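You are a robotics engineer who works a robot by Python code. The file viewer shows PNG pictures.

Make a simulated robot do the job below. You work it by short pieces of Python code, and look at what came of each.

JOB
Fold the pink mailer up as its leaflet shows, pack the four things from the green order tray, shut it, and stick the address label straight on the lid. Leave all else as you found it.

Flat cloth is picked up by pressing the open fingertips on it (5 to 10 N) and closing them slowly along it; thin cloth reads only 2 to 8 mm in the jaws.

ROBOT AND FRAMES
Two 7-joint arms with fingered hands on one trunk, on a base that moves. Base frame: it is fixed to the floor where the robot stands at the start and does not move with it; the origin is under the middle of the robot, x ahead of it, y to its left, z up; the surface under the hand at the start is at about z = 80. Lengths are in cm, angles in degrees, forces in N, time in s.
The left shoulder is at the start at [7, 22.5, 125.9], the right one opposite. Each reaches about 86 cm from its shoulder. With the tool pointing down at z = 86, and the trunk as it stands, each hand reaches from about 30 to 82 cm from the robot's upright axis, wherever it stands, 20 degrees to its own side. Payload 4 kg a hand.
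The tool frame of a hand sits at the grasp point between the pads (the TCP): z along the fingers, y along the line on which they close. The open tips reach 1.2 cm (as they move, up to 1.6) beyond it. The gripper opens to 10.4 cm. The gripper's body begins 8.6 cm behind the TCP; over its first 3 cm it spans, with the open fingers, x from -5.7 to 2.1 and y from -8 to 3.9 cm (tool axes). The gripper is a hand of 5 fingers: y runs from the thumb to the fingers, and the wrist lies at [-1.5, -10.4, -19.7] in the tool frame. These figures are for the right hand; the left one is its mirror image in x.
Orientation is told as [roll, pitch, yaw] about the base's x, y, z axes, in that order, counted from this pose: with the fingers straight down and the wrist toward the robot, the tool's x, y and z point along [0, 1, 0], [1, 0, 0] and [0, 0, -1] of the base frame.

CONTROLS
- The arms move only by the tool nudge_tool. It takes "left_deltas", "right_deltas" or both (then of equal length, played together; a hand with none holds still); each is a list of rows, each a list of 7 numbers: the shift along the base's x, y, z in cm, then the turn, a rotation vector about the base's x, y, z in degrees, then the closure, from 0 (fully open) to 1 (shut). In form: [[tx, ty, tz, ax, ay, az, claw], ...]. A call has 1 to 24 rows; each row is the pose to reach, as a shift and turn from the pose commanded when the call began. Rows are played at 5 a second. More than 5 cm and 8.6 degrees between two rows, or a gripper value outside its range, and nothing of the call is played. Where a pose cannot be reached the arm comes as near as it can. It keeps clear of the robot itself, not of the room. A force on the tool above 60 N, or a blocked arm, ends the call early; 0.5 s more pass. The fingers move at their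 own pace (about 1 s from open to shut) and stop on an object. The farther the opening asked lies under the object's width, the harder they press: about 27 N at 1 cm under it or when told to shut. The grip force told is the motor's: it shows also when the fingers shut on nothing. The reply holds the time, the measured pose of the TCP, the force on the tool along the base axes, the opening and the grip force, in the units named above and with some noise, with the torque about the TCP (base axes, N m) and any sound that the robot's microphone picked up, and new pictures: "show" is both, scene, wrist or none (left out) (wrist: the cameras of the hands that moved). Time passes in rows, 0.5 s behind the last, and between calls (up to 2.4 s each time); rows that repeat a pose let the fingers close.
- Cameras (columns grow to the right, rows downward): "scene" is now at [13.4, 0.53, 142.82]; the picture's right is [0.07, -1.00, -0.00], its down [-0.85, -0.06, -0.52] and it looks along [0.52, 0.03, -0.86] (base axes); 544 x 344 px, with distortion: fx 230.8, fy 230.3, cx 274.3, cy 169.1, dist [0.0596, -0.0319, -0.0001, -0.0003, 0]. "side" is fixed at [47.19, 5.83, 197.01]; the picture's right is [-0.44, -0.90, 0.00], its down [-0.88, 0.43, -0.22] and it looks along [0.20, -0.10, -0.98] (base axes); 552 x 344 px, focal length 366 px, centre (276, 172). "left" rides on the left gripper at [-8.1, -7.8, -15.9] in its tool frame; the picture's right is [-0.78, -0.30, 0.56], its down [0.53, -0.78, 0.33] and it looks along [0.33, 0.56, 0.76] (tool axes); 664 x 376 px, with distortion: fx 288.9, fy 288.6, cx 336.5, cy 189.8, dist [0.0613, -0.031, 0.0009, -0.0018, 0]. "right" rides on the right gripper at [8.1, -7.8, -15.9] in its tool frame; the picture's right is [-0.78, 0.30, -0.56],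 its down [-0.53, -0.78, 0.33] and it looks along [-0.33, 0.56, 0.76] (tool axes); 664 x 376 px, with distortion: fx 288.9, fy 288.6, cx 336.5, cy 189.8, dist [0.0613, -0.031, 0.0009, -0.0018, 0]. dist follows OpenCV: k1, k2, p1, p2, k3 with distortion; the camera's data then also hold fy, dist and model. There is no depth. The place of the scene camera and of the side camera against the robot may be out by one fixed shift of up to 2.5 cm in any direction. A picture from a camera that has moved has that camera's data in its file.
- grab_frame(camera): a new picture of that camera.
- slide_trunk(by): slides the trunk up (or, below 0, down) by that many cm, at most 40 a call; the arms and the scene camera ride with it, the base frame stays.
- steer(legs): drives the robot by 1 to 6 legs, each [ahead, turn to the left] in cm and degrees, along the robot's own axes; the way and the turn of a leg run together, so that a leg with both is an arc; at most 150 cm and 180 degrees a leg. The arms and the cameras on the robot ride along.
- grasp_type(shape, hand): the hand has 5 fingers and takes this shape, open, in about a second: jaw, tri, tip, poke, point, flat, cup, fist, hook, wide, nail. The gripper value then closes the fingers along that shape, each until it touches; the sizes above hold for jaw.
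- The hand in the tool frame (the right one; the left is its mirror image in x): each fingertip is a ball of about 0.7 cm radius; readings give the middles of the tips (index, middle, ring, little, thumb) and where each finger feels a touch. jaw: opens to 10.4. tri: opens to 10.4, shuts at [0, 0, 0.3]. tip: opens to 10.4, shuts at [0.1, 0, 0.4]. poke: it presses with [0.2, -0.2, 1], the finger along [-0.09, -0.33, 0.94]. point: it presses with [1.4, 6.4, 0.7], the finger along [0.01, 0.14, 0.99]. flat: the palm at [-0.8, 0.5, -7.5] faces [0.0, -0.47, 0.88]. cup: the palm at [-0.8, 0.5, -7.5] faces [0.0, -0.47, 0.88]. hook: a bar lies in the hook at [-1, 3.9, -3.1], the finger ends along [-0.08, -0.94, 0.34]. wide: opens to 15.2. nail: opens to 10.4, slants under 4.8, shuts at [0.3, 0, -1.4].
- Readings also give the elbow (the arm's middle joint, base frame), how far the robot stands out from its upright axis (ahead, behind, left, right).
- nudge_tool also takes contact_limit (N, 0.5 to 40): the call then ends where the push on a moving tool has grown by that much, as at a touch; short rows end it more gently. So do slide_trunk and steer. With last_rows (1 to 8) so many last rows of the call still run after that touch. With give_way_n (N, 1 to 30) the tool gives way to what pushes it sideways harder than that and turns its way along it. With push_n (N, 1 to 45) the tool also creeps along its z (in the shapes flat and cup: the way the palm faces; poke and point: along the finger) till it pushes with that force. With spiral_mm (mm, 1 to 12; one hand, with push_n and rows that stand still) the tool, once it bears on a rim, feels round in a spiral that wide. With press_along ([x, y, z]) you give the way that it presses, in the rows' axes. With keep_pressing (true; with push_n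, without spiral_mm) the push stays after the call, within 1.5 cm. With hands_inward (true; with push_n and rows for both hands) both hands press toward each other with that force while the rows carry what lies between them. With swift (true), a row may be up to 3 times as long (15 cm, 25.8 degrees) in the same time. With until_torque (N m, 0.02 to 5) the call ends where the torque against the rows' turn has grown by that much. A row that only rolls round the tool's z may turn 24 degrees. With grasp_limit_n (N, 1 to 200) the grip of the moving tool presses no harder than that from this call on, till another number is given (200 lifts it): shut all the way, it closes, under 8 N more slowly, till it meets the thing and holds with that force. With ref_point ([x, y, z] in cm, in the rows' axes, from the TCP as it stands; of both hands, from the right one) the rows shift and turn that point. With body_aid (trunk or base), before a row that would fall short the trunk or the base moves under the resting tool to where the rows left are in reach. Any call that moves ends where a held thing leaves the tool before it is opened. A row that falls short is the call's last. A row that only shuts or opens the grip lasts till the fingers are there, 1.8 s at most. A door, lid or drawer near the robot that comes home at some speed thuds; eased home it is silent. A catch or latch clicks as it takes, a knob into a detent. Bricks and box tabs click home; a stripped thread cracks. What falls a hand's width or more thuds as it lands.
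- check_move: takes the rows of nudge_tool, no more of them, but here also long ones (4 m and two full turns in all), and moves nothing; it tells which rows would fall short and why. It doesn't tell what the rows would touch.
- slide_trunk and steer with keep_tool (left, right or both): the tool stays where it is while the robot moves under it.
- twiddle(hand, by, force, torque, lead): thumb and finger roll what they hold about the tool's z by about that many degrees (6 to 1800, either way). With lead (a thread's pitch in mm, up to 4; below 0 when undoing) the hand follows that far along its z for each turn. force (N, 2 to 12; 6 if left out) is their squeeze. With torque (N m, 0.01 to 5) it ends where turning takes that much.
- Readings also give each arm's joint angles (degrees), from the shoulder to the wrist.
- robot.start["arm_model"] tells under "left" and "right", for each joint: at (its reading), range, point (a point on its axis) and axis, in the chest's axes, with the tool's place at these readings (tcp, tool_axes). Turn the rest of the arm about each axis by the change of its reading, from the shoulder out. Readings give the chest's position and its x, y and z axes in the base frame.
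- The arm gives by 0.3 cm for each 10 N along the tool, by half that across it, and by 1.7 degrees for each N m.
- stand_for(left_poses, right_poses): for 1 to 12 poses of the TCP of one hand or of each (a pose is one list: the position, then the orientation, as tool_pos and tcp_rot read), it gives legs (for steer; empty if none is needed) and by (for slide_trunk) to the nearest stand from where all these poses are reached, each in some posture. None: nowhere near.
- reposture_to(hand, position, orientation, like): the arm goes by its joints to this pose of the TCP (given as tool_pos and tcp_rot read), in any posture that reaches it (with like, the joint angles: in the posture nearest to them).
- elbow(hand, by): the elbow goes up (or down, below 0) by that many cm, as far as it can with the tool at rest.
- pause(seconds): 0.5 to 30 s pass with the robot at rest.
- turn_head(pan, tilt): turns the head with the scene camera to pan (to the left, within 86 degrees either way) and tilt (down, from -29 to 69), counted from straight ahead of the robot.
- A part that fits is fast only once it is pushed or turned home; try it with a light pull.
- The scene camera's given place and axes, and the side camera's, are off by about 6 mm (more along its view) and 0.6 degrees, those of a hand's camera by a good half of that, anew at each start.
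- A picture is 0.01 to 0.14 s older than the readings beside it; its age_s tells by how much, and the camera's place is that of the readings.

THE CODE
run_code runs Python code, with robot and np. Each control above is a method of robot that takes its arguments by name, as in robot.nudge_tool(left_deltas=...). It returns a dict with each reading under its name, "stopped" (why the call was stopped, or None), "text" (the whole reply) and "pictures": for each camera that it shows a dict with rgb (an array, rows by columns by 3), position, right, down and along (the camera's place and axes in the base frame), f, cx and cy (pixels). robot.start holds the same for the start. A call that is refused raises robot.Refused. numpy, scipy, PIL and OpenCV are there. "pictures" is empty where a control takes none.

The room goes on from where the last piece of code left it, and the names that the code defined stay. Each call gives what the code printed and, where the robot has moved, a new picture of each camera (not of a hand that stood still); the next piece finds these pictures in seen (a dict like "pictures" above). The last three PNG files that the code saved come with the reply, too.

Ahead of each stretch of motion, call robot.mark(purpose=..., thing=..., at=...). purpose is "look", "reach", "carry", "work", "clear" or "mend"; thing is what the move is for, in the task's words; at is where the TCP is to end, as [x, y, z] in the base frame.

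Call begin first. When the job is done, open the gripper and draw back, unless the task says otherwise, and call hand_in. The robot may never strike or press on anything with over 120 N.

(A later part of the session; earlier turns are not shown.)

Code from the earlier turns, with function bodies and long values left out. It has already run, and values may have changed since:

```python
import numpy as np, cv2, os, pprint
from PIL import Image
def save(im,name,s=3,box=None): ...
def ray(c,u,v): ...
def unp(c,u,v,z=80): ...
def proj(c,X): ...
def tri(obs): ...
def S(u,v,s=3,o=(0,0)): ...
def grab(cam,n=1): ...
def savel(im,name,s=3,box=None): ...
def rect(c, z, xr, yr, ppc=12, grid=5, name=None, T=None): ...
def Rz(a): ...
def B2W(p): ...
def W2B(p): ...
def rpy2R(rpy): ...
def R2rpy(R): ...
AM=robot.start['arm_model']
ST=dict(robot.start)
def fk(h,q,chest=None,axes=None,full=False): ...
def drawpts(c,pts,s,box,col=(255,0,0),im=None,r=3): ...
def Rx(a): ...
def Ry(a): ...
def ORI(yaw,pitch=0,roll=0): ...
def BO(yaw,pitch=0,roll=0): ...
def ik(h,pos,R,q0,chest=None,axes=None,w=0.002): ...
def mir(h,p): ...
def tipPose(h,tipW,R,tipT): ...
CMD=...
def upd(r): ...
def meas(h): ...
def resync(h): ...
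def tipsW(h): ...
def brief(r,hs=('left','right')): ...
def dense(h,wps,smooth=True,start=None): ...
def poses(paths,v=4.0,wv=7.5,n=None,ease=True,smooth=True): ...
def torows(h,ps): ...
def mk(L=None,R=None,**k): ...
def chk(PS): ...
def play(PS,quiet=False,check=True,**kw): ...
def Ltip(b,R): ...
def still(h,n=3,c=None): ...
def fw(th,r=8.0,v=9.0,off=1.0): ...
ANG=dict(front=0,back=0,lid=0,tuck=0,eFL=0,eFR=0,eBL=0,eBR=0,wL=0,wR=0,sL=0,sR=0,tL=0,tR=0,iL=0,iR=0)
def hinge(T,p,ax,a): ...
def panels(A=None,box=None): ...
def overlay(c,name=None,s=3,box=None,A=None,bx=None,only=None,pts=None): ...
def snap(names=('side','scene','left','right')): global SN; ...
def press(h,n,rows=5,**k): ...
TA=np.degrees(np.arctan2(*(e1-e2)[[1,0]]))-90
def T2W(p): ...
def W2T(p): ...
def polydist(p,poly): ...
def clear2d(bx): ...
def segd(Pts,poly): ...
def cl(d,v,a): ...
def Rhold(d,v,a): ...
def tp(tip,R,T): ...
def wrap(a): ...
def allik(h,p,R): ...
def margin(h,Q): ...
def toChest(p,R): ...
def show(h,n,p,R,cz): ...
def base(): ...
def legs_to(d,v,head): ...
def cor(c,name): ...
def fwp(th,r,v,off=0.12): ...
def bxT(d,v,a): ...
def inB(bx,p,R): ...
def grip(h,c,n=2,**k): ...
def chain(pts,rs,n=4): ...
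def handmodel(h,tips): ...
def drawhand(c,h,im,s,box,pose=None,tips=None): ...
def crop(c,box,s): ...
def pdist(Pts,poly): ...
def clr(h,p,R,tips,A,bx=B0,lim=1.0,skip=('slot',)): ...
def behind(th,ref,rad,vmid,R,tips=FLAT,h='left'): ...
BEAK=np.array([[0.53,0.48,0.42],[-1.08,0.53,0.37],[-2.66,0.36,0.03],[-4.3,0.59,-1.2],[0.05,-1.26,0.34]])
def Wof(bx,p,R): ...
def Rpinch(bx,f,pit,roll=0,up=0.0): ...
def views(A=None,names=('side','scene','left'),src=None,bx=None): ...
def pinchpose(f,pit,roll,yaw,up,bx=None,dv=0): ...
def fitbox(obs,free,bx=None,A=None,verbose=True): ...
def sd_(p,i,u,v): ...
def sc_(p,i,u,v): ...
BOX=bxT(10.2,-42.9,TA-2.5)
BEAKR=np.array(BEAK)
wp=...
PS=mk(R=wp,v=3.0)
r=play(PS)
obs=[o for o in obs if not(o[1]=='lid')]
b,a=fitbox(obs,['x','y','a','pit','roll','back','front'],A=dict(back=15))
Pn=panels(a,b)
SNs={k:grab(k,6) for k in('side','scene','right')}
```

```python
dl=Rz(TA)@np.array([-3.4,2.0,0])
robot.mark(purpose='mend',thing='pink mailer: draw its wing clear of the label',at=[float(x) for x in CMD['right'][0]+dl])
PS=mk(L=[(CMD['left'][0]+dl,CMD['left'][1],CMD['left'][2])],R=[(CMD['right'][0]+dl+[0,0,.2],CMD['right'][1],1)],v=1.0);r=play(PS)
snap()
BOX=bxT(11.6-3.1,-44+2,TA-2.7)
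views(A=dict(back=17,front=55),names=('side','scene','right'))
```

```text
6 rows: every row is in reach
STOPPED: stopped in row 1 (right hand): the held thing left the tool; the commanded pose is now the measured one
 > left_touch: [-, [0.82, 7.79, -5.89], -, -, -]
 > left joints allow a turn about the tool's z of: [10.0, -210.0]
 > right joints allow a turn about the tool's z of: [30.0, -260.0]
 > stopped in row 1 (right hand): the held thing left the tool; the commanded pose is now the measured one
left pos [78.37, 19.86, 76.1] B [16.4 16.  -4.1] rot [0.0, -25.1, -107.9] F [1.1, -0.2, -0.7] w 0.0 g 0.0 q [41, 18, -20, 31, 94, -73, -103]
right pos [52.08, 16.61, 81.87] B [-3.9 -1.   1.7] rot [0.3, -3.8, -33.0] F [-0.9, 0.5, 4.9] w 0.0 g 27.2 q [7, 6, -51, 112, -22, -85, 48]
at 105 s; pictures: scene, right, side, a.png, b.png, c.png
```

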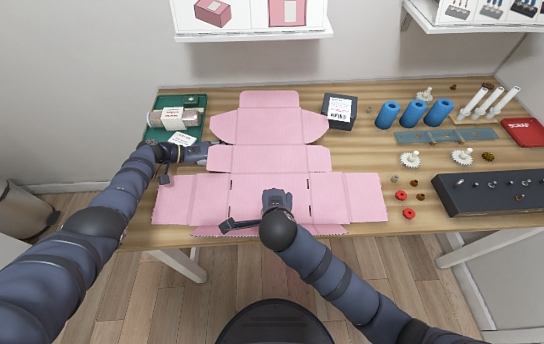

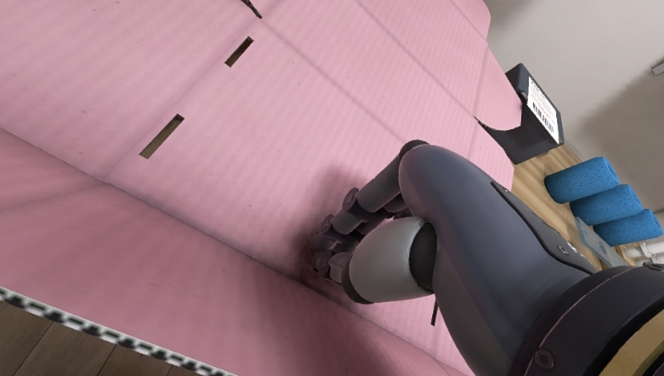

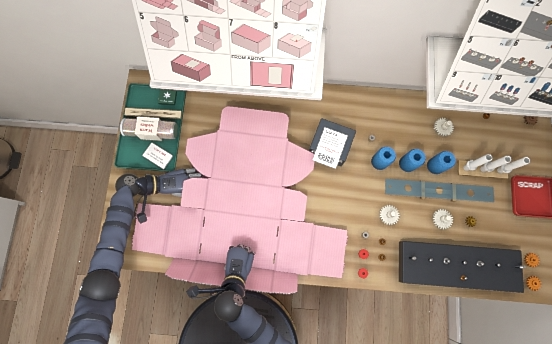

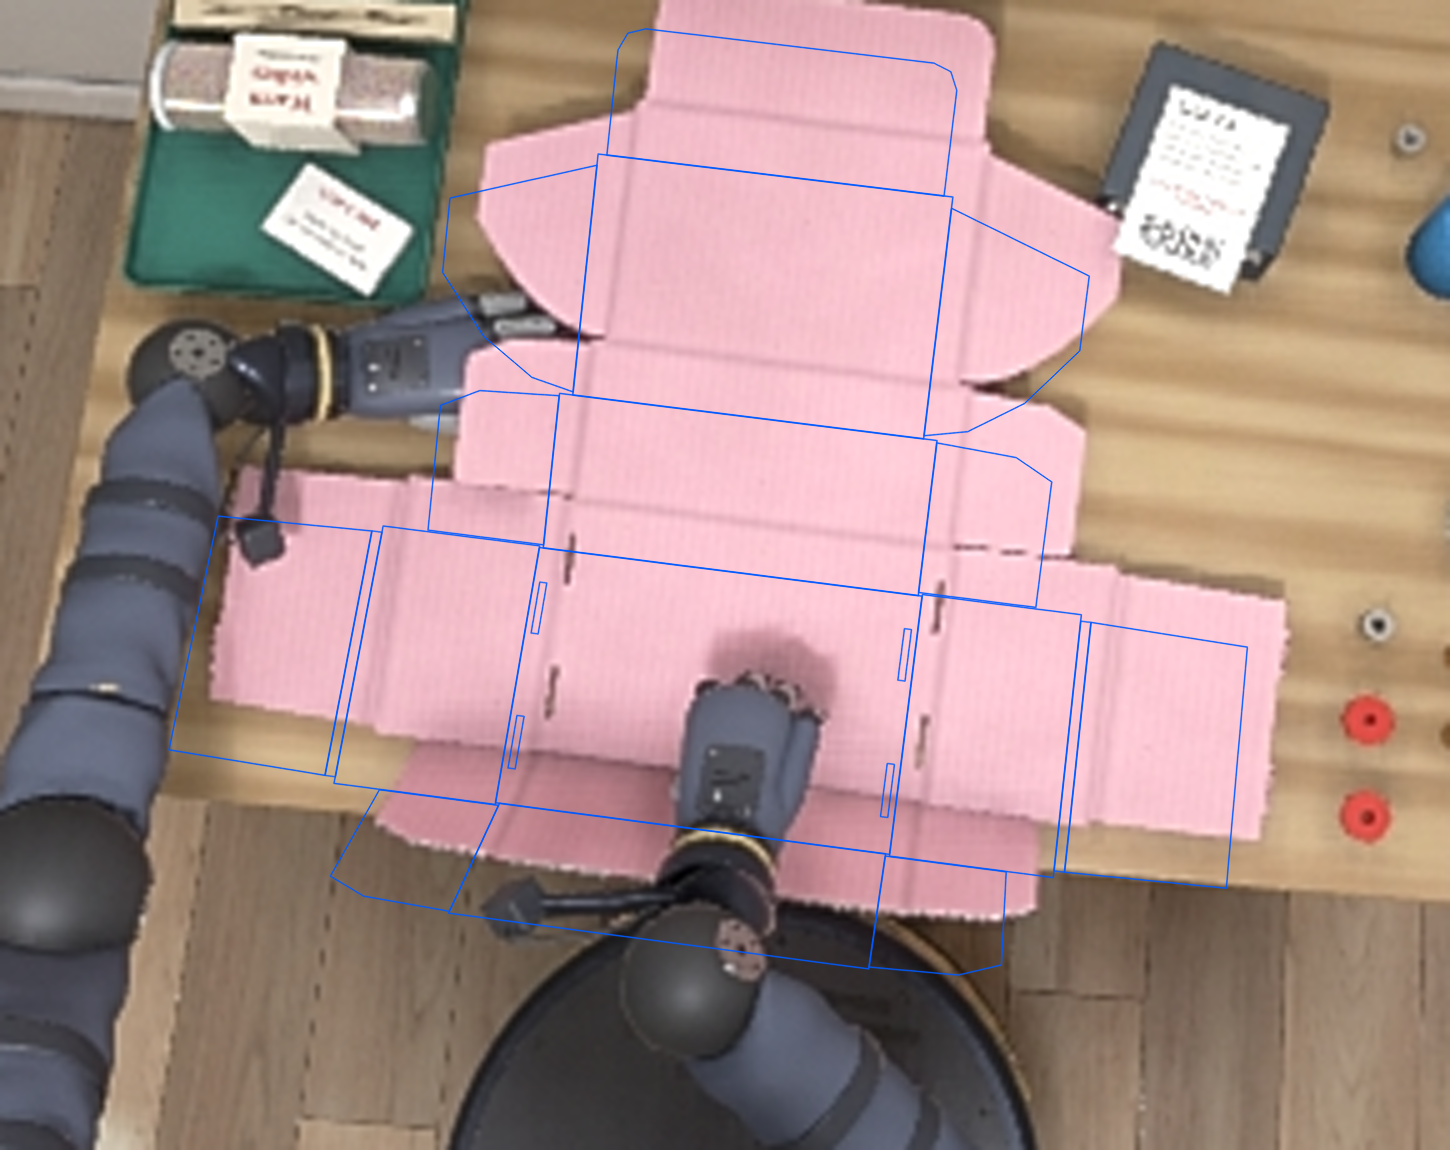

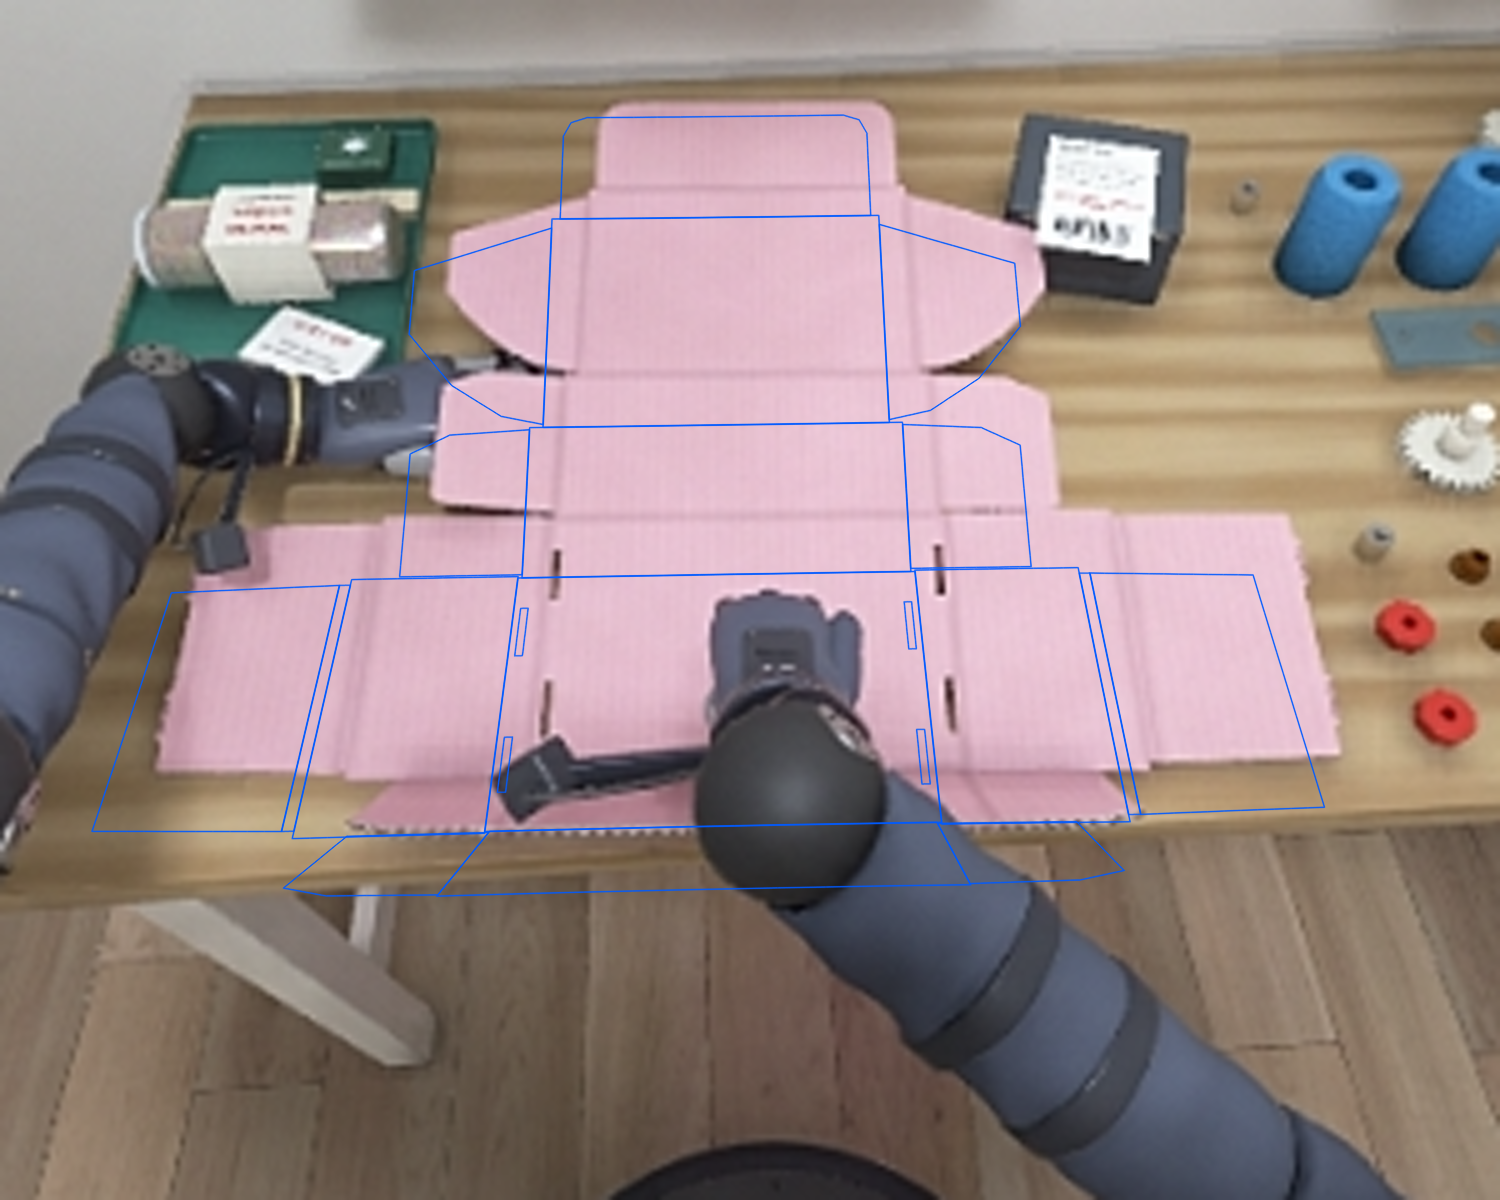

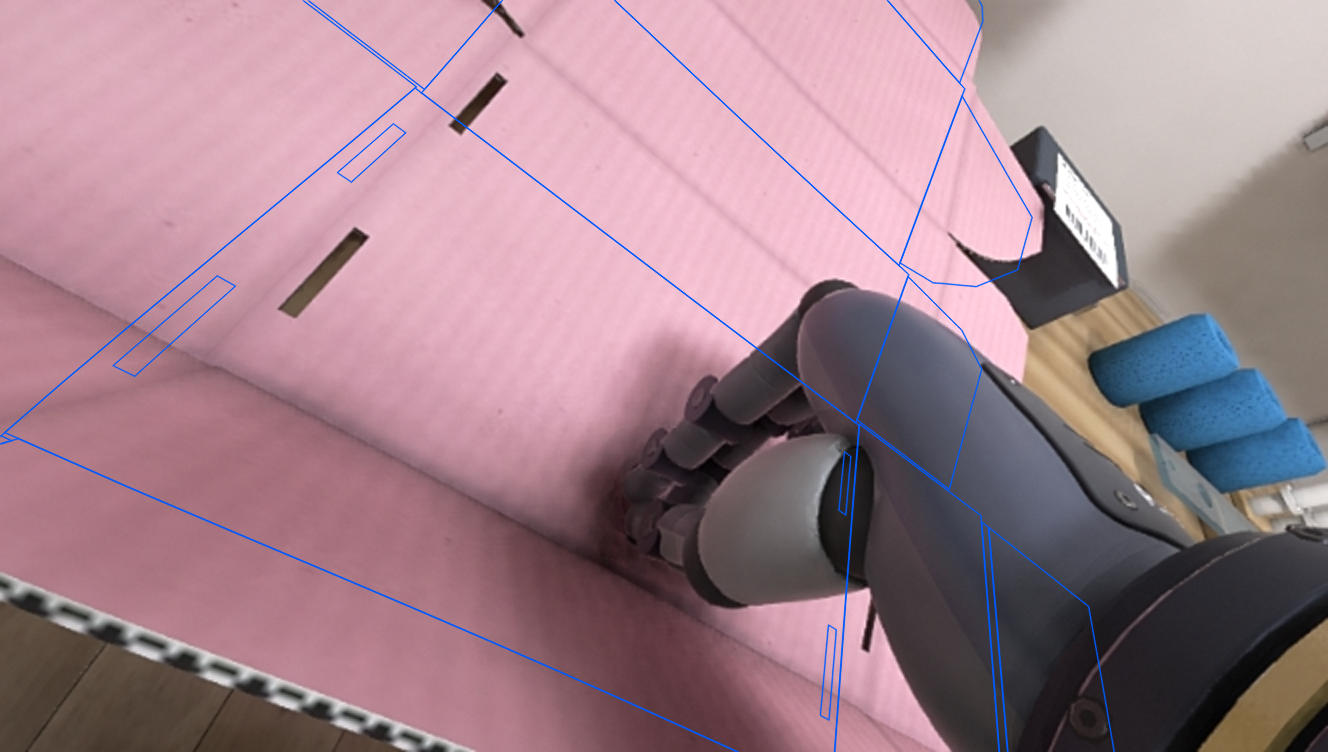

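```python
dl=Rz(TA)@np.array([-3.4,2.0,0])
pR=CMD['right'][0].copy();pL=CMD['left'][0].copy()
PS=mk(L=[(pL+dl,CMD['left'][1],CMD['left'][2])],R=[(pR+dl*.1+[0,0,-.35],BO(0,3),1),(pR+dl+[0,0,-.45],BO(0,3),1)],v=1.0);r=play(PS)
snap()
views(A=dict(back=17,front=55),names=('side','scene','right'))
```

```text
6 rows: every row is in reach
 > left joints allow a turn about the tool's z of: [30.0, -240.0]
 > right joints allow a turn about the tool's z of: [20.0, -270.0]
left pos [76.52, 23.36, 76.26] B [14.6 17.2 -3.9] rot [0.0, -25.2, -107.9] F [0.5, -0.5, -1.0] w 0.0 g 0.1 q [32, 24, -18, 47, 95, -73, -97]
right pos [50.32, 19.91, 81.58] B [-5.4 -0.   1.4] rot [-0.1, -3.2, -32.8] F [0.2, -2.6, 8.0] w 0.0 g 27.1 q [3, 4, -55, 113, -27, -87, 50]
at 107 s; pictures: scene, right, left, side, a.png, b.png, c.png
```

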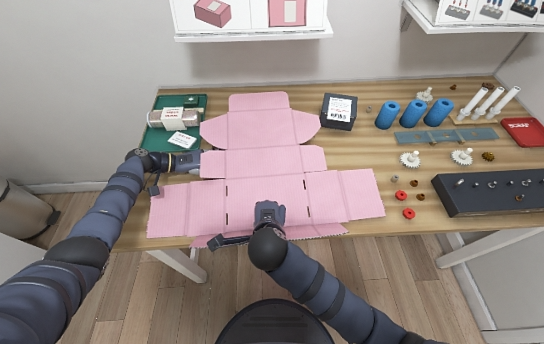

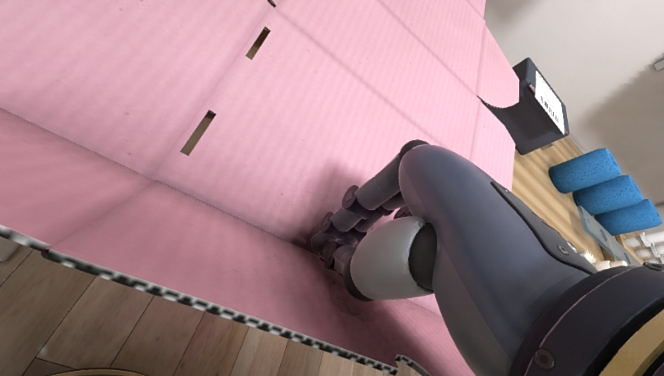

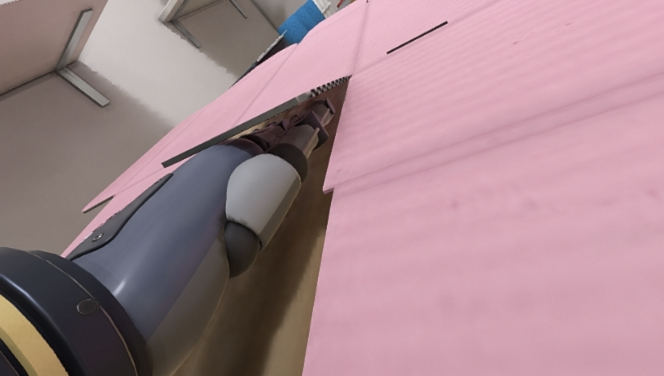

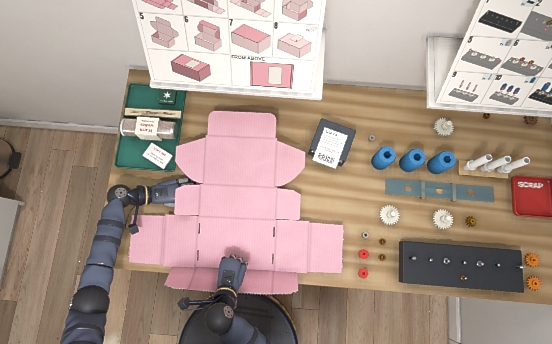

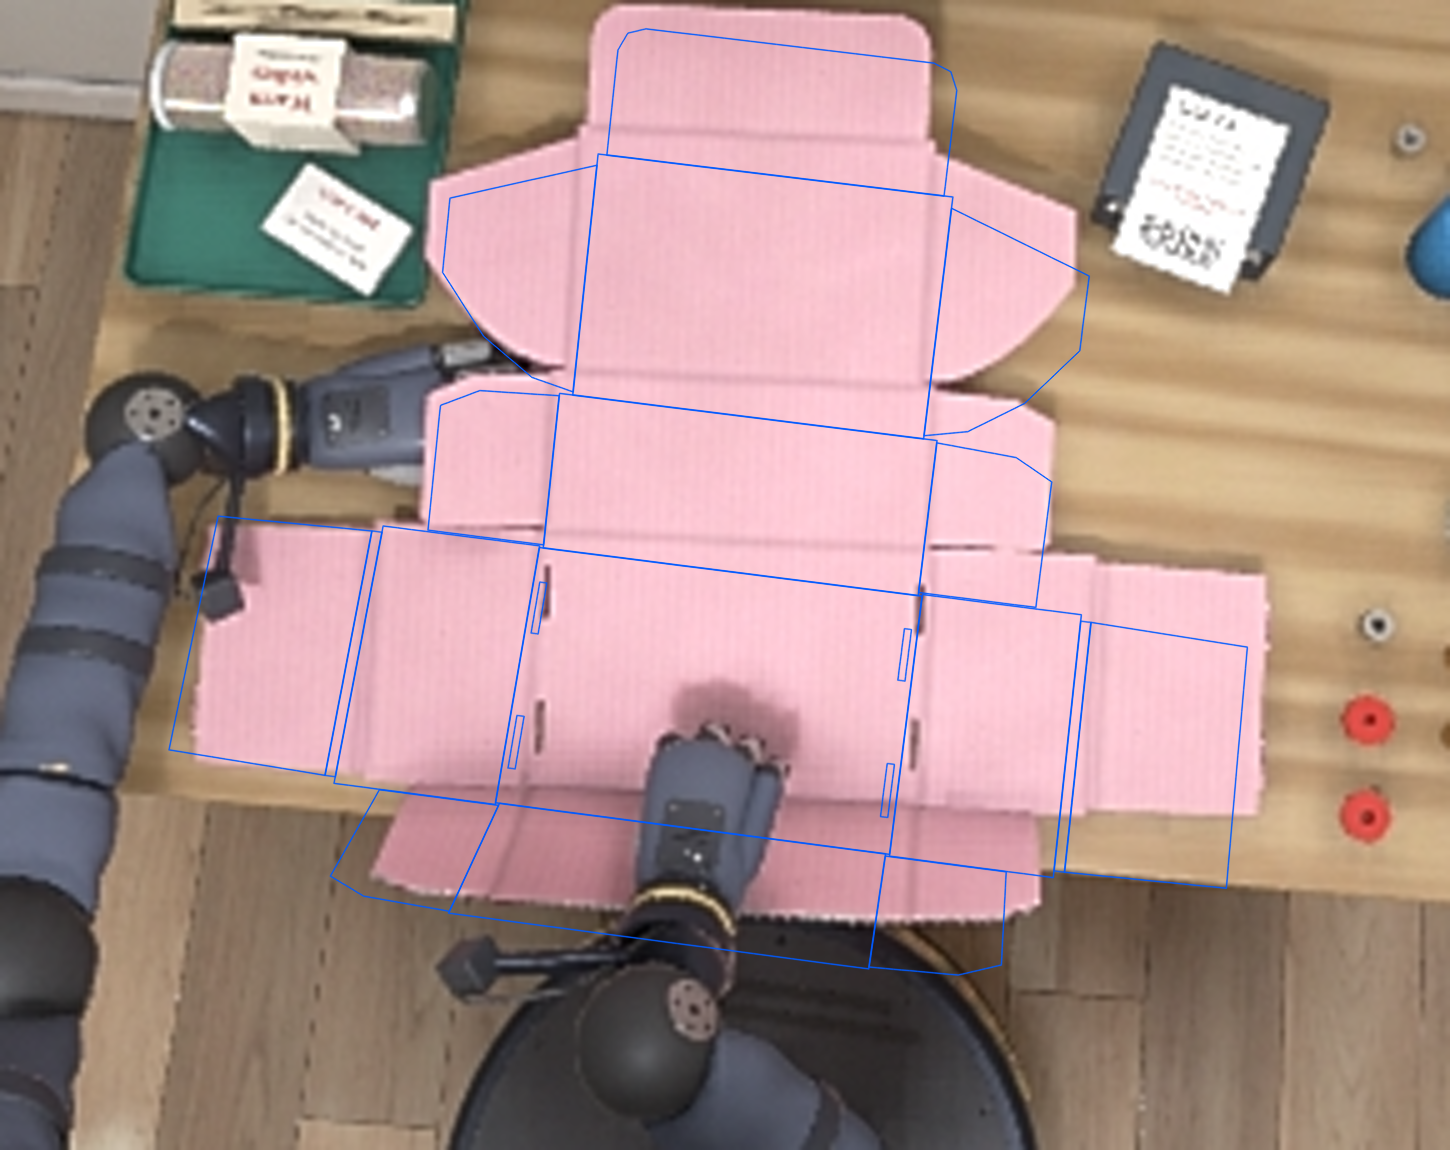

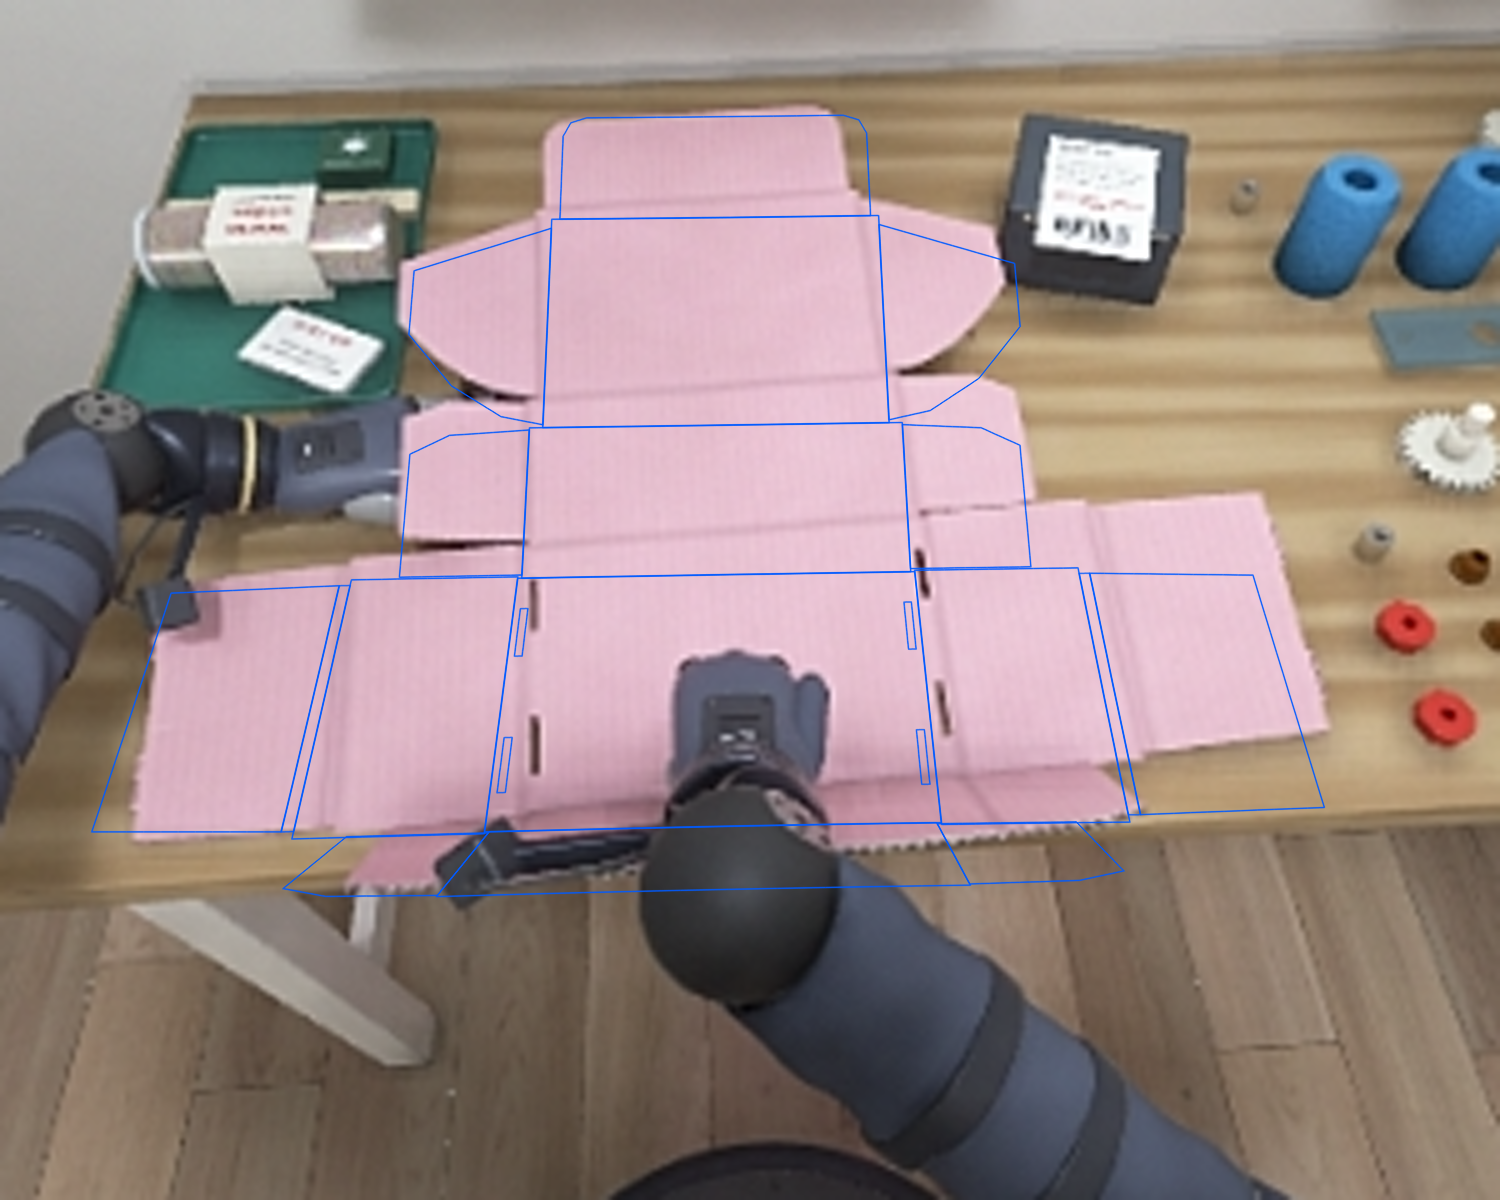

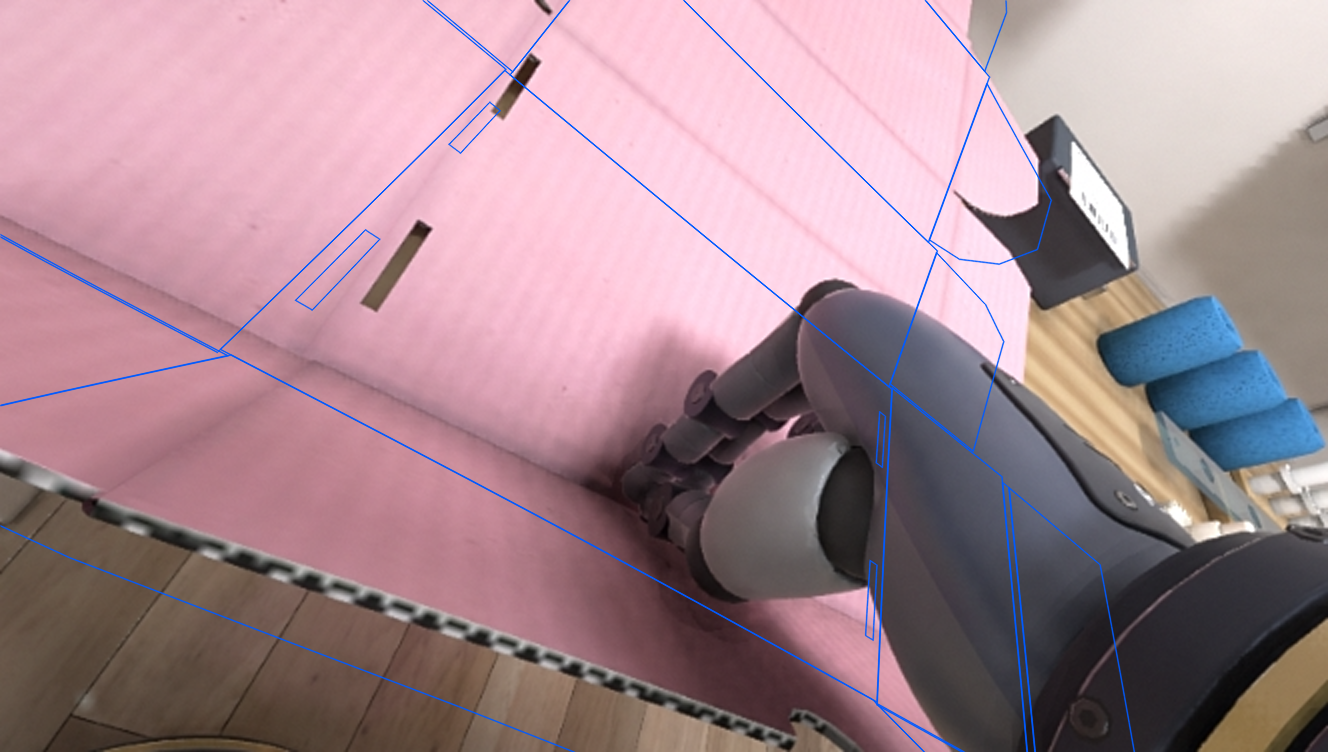

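```python
def hc_(cam,p,i,u,v): return (cam,p,i,*S(u,v,2,(0,0)))
obs=[sd_('slotLb','c',547,592),sd_('slotLf','c',540,727),sd_('slotRb','c',921,610),sd_('slotRf','c',913,745),
sd_('iL',1,195,761),sd_('iR',1,1255,813),sd_('iR',2,1265,576),
sc_('slotLb','c',534,606),sc_('slotLf','c',535,745),sc_('slotRb','c',923,573),sc_('slotRf','c',944,708),sc_('iL',1,134,839),sc_('iR',1,1328,729),sc_('iR',2,1260,493),
sd_('wL',4,430,183),sc_('wL',4,400,263),sc_('wR',4,995,228),sd_('wR',4,1077,211),
sc_('eFL',2,345,885),sc_('eFR',2,1143,812),sd_('eFL',2,373,876),sd_('eFR',2,1040,908),
hc_('right','slotLb','c',517,87),hc_('right','slotLf','c',396,266),hc_('right','floor',1,305,358)]
b,a=fitbox(obs,['x','y','z','a','pit','roll','back','front'],A=dict(back=10))
BOX=dict(o=np.r_[b['o'][:2],80.15],a=b['a']);bt,at=b,a
print(W2B(meas('right')[0]),W2B(meas('left')[0]),R2rpy(Rz(-BOX['a'])@CMD['left'][1]),W2B(tipsW('left')).round(1),W2B(tipsW('right')).round(1))
print(clr('right',*meas('right'),ST['right_fingertips'],a,bx=b,lim=3))
print(clr('left',*meas('left'),ST['left_fingertips'],a,bx=b,lim=2))
views(A=a,names=('left','scene','right'),bx=b)
```

```text
T [ 10.36 -43.15   1.16] yaw-TA 1.6 {'roll': np.float64(-0.2), 'pit': np.float64(-12.7)} {'back': np.float64(-3.2), 'front': np.float64(64.2)} res [0.  0.1 0.1 0.1 0.2 0.1 0.2 0.3 0.2 0.2 0.2 0.4 0.3 0.2 0.3 0.  0.5 0.2 0.4 0.2 0.1 0.1 0.3 0.4 0.3]
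[-7.25  1.61  1.43] [14.05 17.25 -3.89] [  0.   -25.1  -79.11] [[14.4  9.7  2. ]
 [16.7  8.8  2.4]
 [18.8 10.1  2.5]
 [20.5 13.   2.3]
 [10.6 13.4  2.8]] [[-7.1  2.2  1.2]
 [-7.   0.6  1.1]
 [-7.  -1.2  1.5]
 [-7.1 -2.5  2.7]
 [-7.4  1.4  1.3]]
{'floor': (0.6, 'middle'), 'front': (0.5, 'index'), 'table': (-0.6, 'middle')}
{'back': (-0.3, 'index'), 'lid': (0.9, 'ring'), 'eBL': (-1.7, 'palm'), 'wL': (-0.1, 'little'), 'sL': (1.9, 'thumb'), 'table': (-0.2, 'thumb')}
at 107 s; pictures: a.png, b.png, c.png
```

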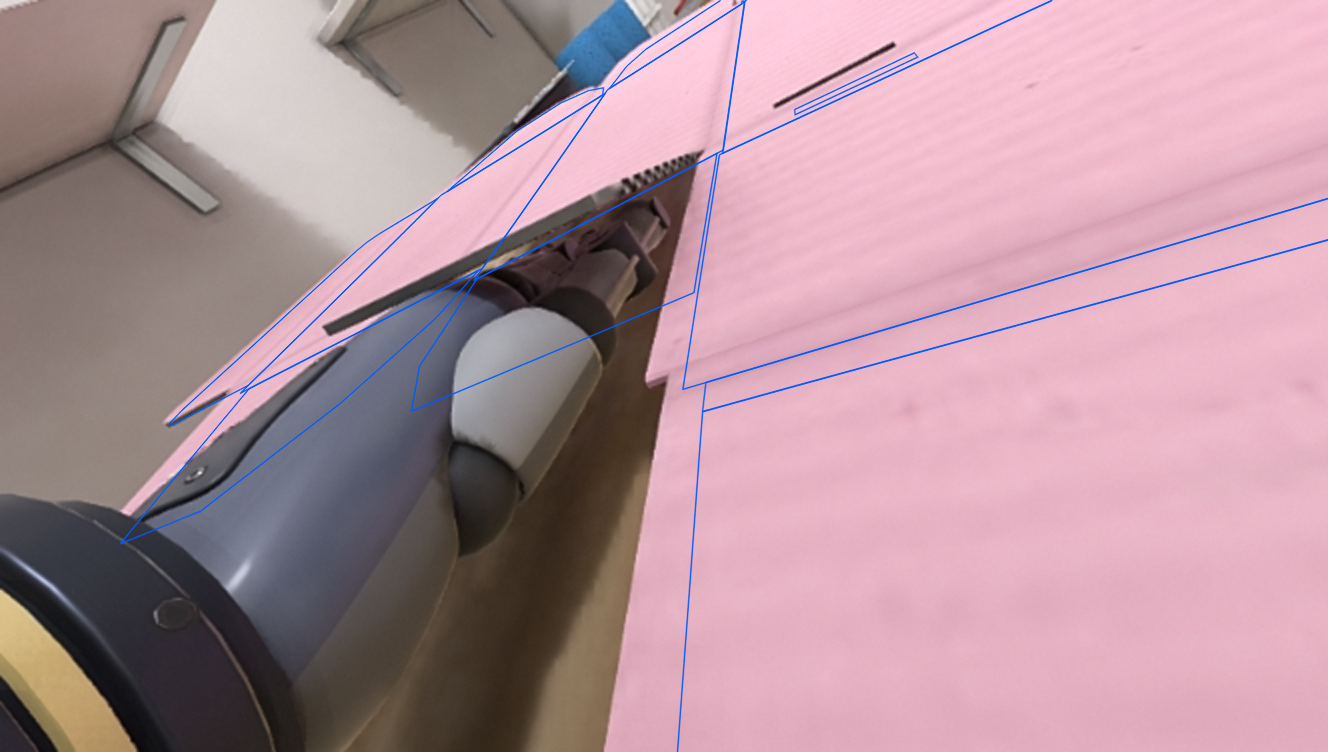

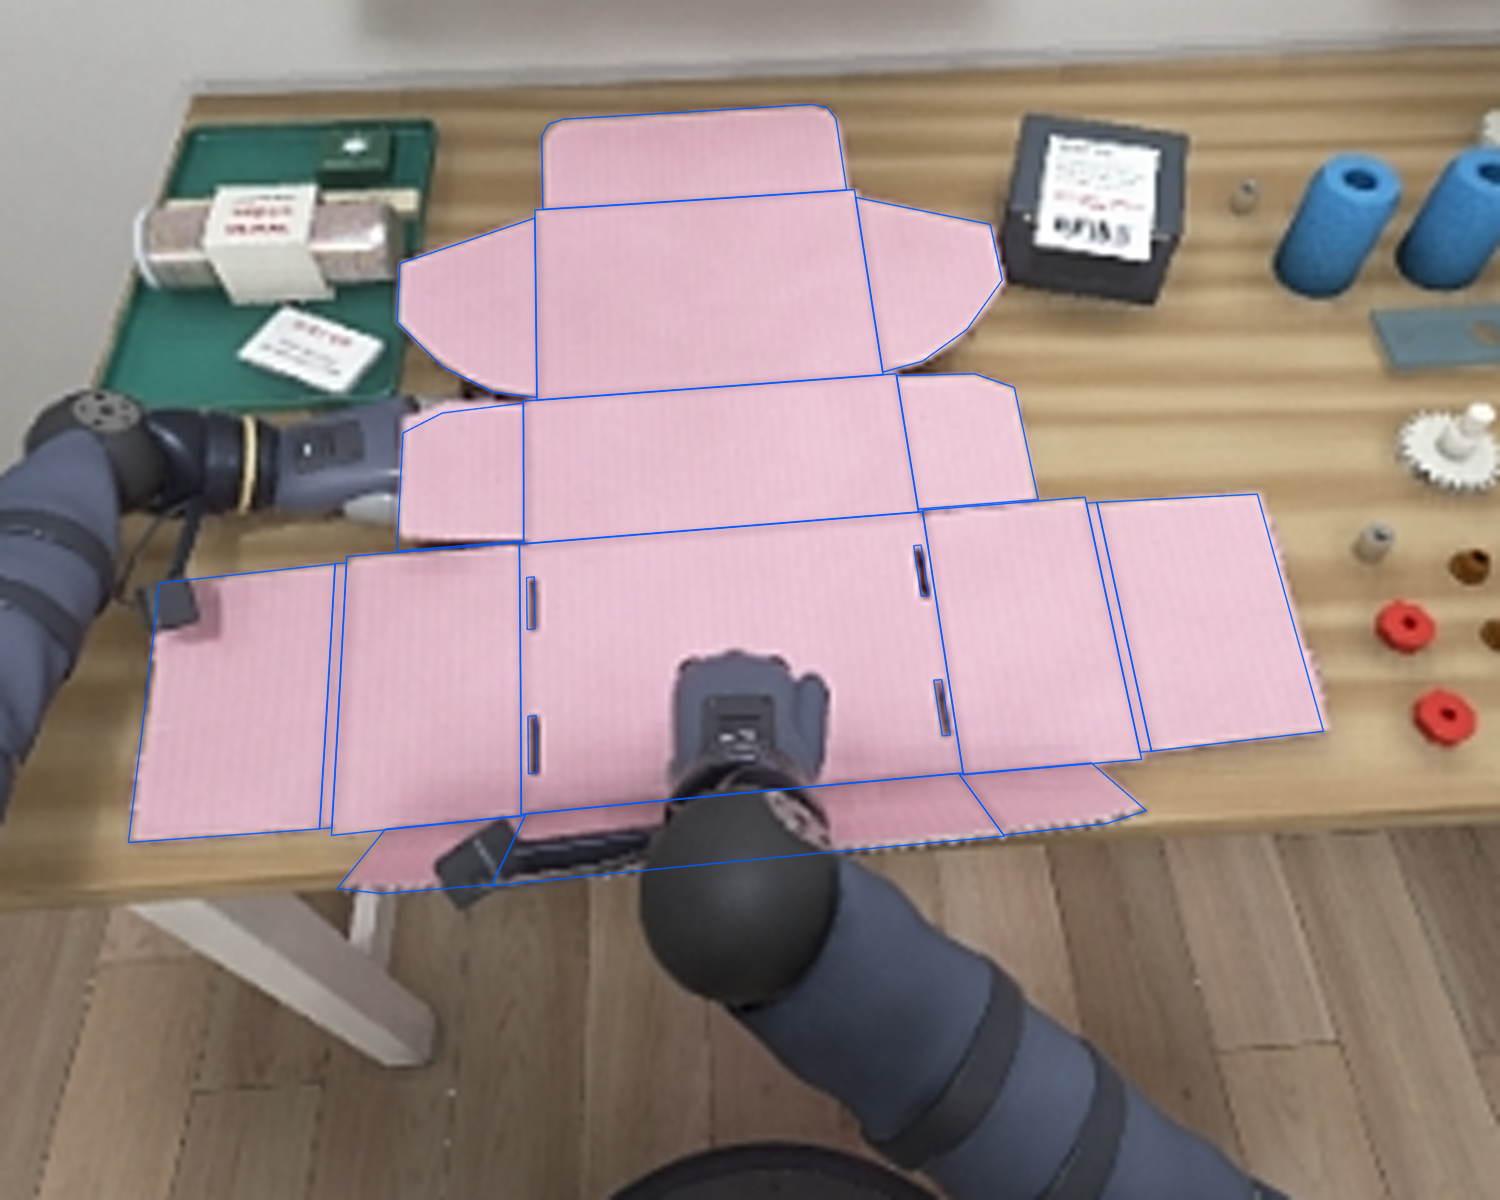

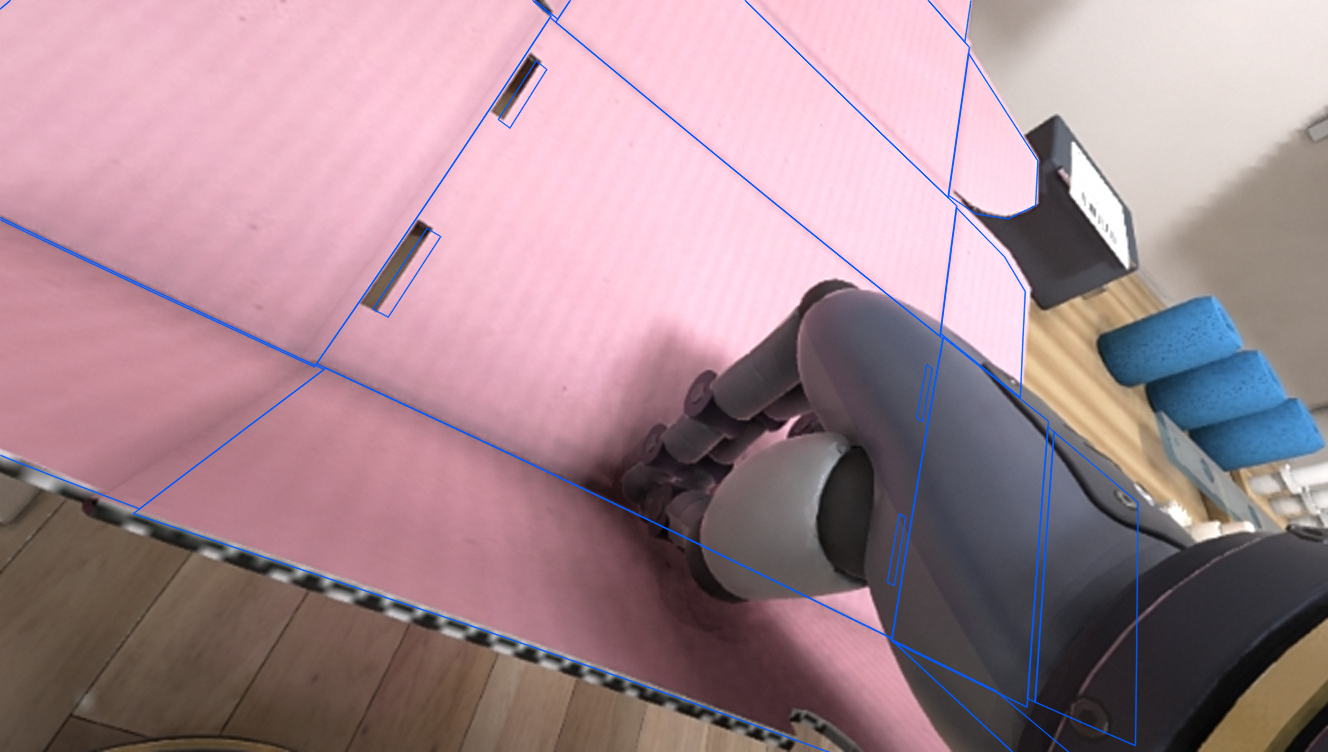

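```python
BOX=bxT(10.5,-43.15,TA+1.6);ANG['front']=64
BEAKR=np.array(ST['right_fingertips']);print(BEAKR)
for u,pit in((-3.7,8),(-3.7,12),(-4.2,10)):
    print(u,pit,clr('right',np.array([u,-1,1.2]),ORI(0,pit),BEAKR,dict(front=64,back=139,lid=0),lim=3,skip=('slot','floor')))
wp=[(B2W([-6.3,1.2,2.7]),BO(0,4),1),(B2W([-4.1,0,3.0]),BO(0,8),1),(B2W([-3.8,-.3,1.9]),BO(0,9),1),(B2W([-3.8,-.3,0.55]),BO(0,9),1)]
robot.mark(purpose='work',thing='pink mailer: hold its floor down',at=[float(x) for x in wp[-1][0]])
PS=mk(R=wp,v=1.5);r=play(PS)
snap();views(A=dict(back=22),names=('side','left','right'))
```

```text
[[ 0.61  0.08  0.27]
 [-0.95  0.32  0.37]
 [-2.79  0.41 -0.03]
 [-4.09  0.55 -1.2 ]
 [-0.19 -0.13  0.12]]
-3.7 8 {'front': (0.7, 'wrist'), 'back': (0.5, 'middle'), 'lid': (-1.9, 'wrist'), 'tuck': (-3.1, 'wrist'), 'wL': (3.0, 'cam'), 'table': (0.0, 'middle')}
-3.7 12 {'front': (-0.0, 'wrist'), 'back': (0.7, 'middle'), 'lid': (-1.0, 'palm'), 'tuck': (-1.6, 'wrist'), 'table': (0.0, 'middle')}
-4.2 10 {'front': (0.2, 'wrist'), 'back': (1.0, 'middle'), 'lid': (-0.8, 'palm'), 'tuck': (-2.0, 'wrist'), 'table': (0.0, 'middle')}
7 rows: every row is in reach
 > left_touch: [-, [0.79, 7.78, -5.71], -, -, [-4.56, 6.2, -4.61]]
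 > right joints allow a turn about the tool's z of: [30.0, -270.0]
right pos [52.7, 16.47, 81.98] B [-3.6 -0.3  1.8] rot [0.5, -9.8, -28.6] F [-6.4, 2.2, 27.6] w 0.0 g 27.4 q [6, 9, -53, 113, -24, -77, 49]
at 109 s; pictures: scene, right, side, a.png, b.png, c.png
```

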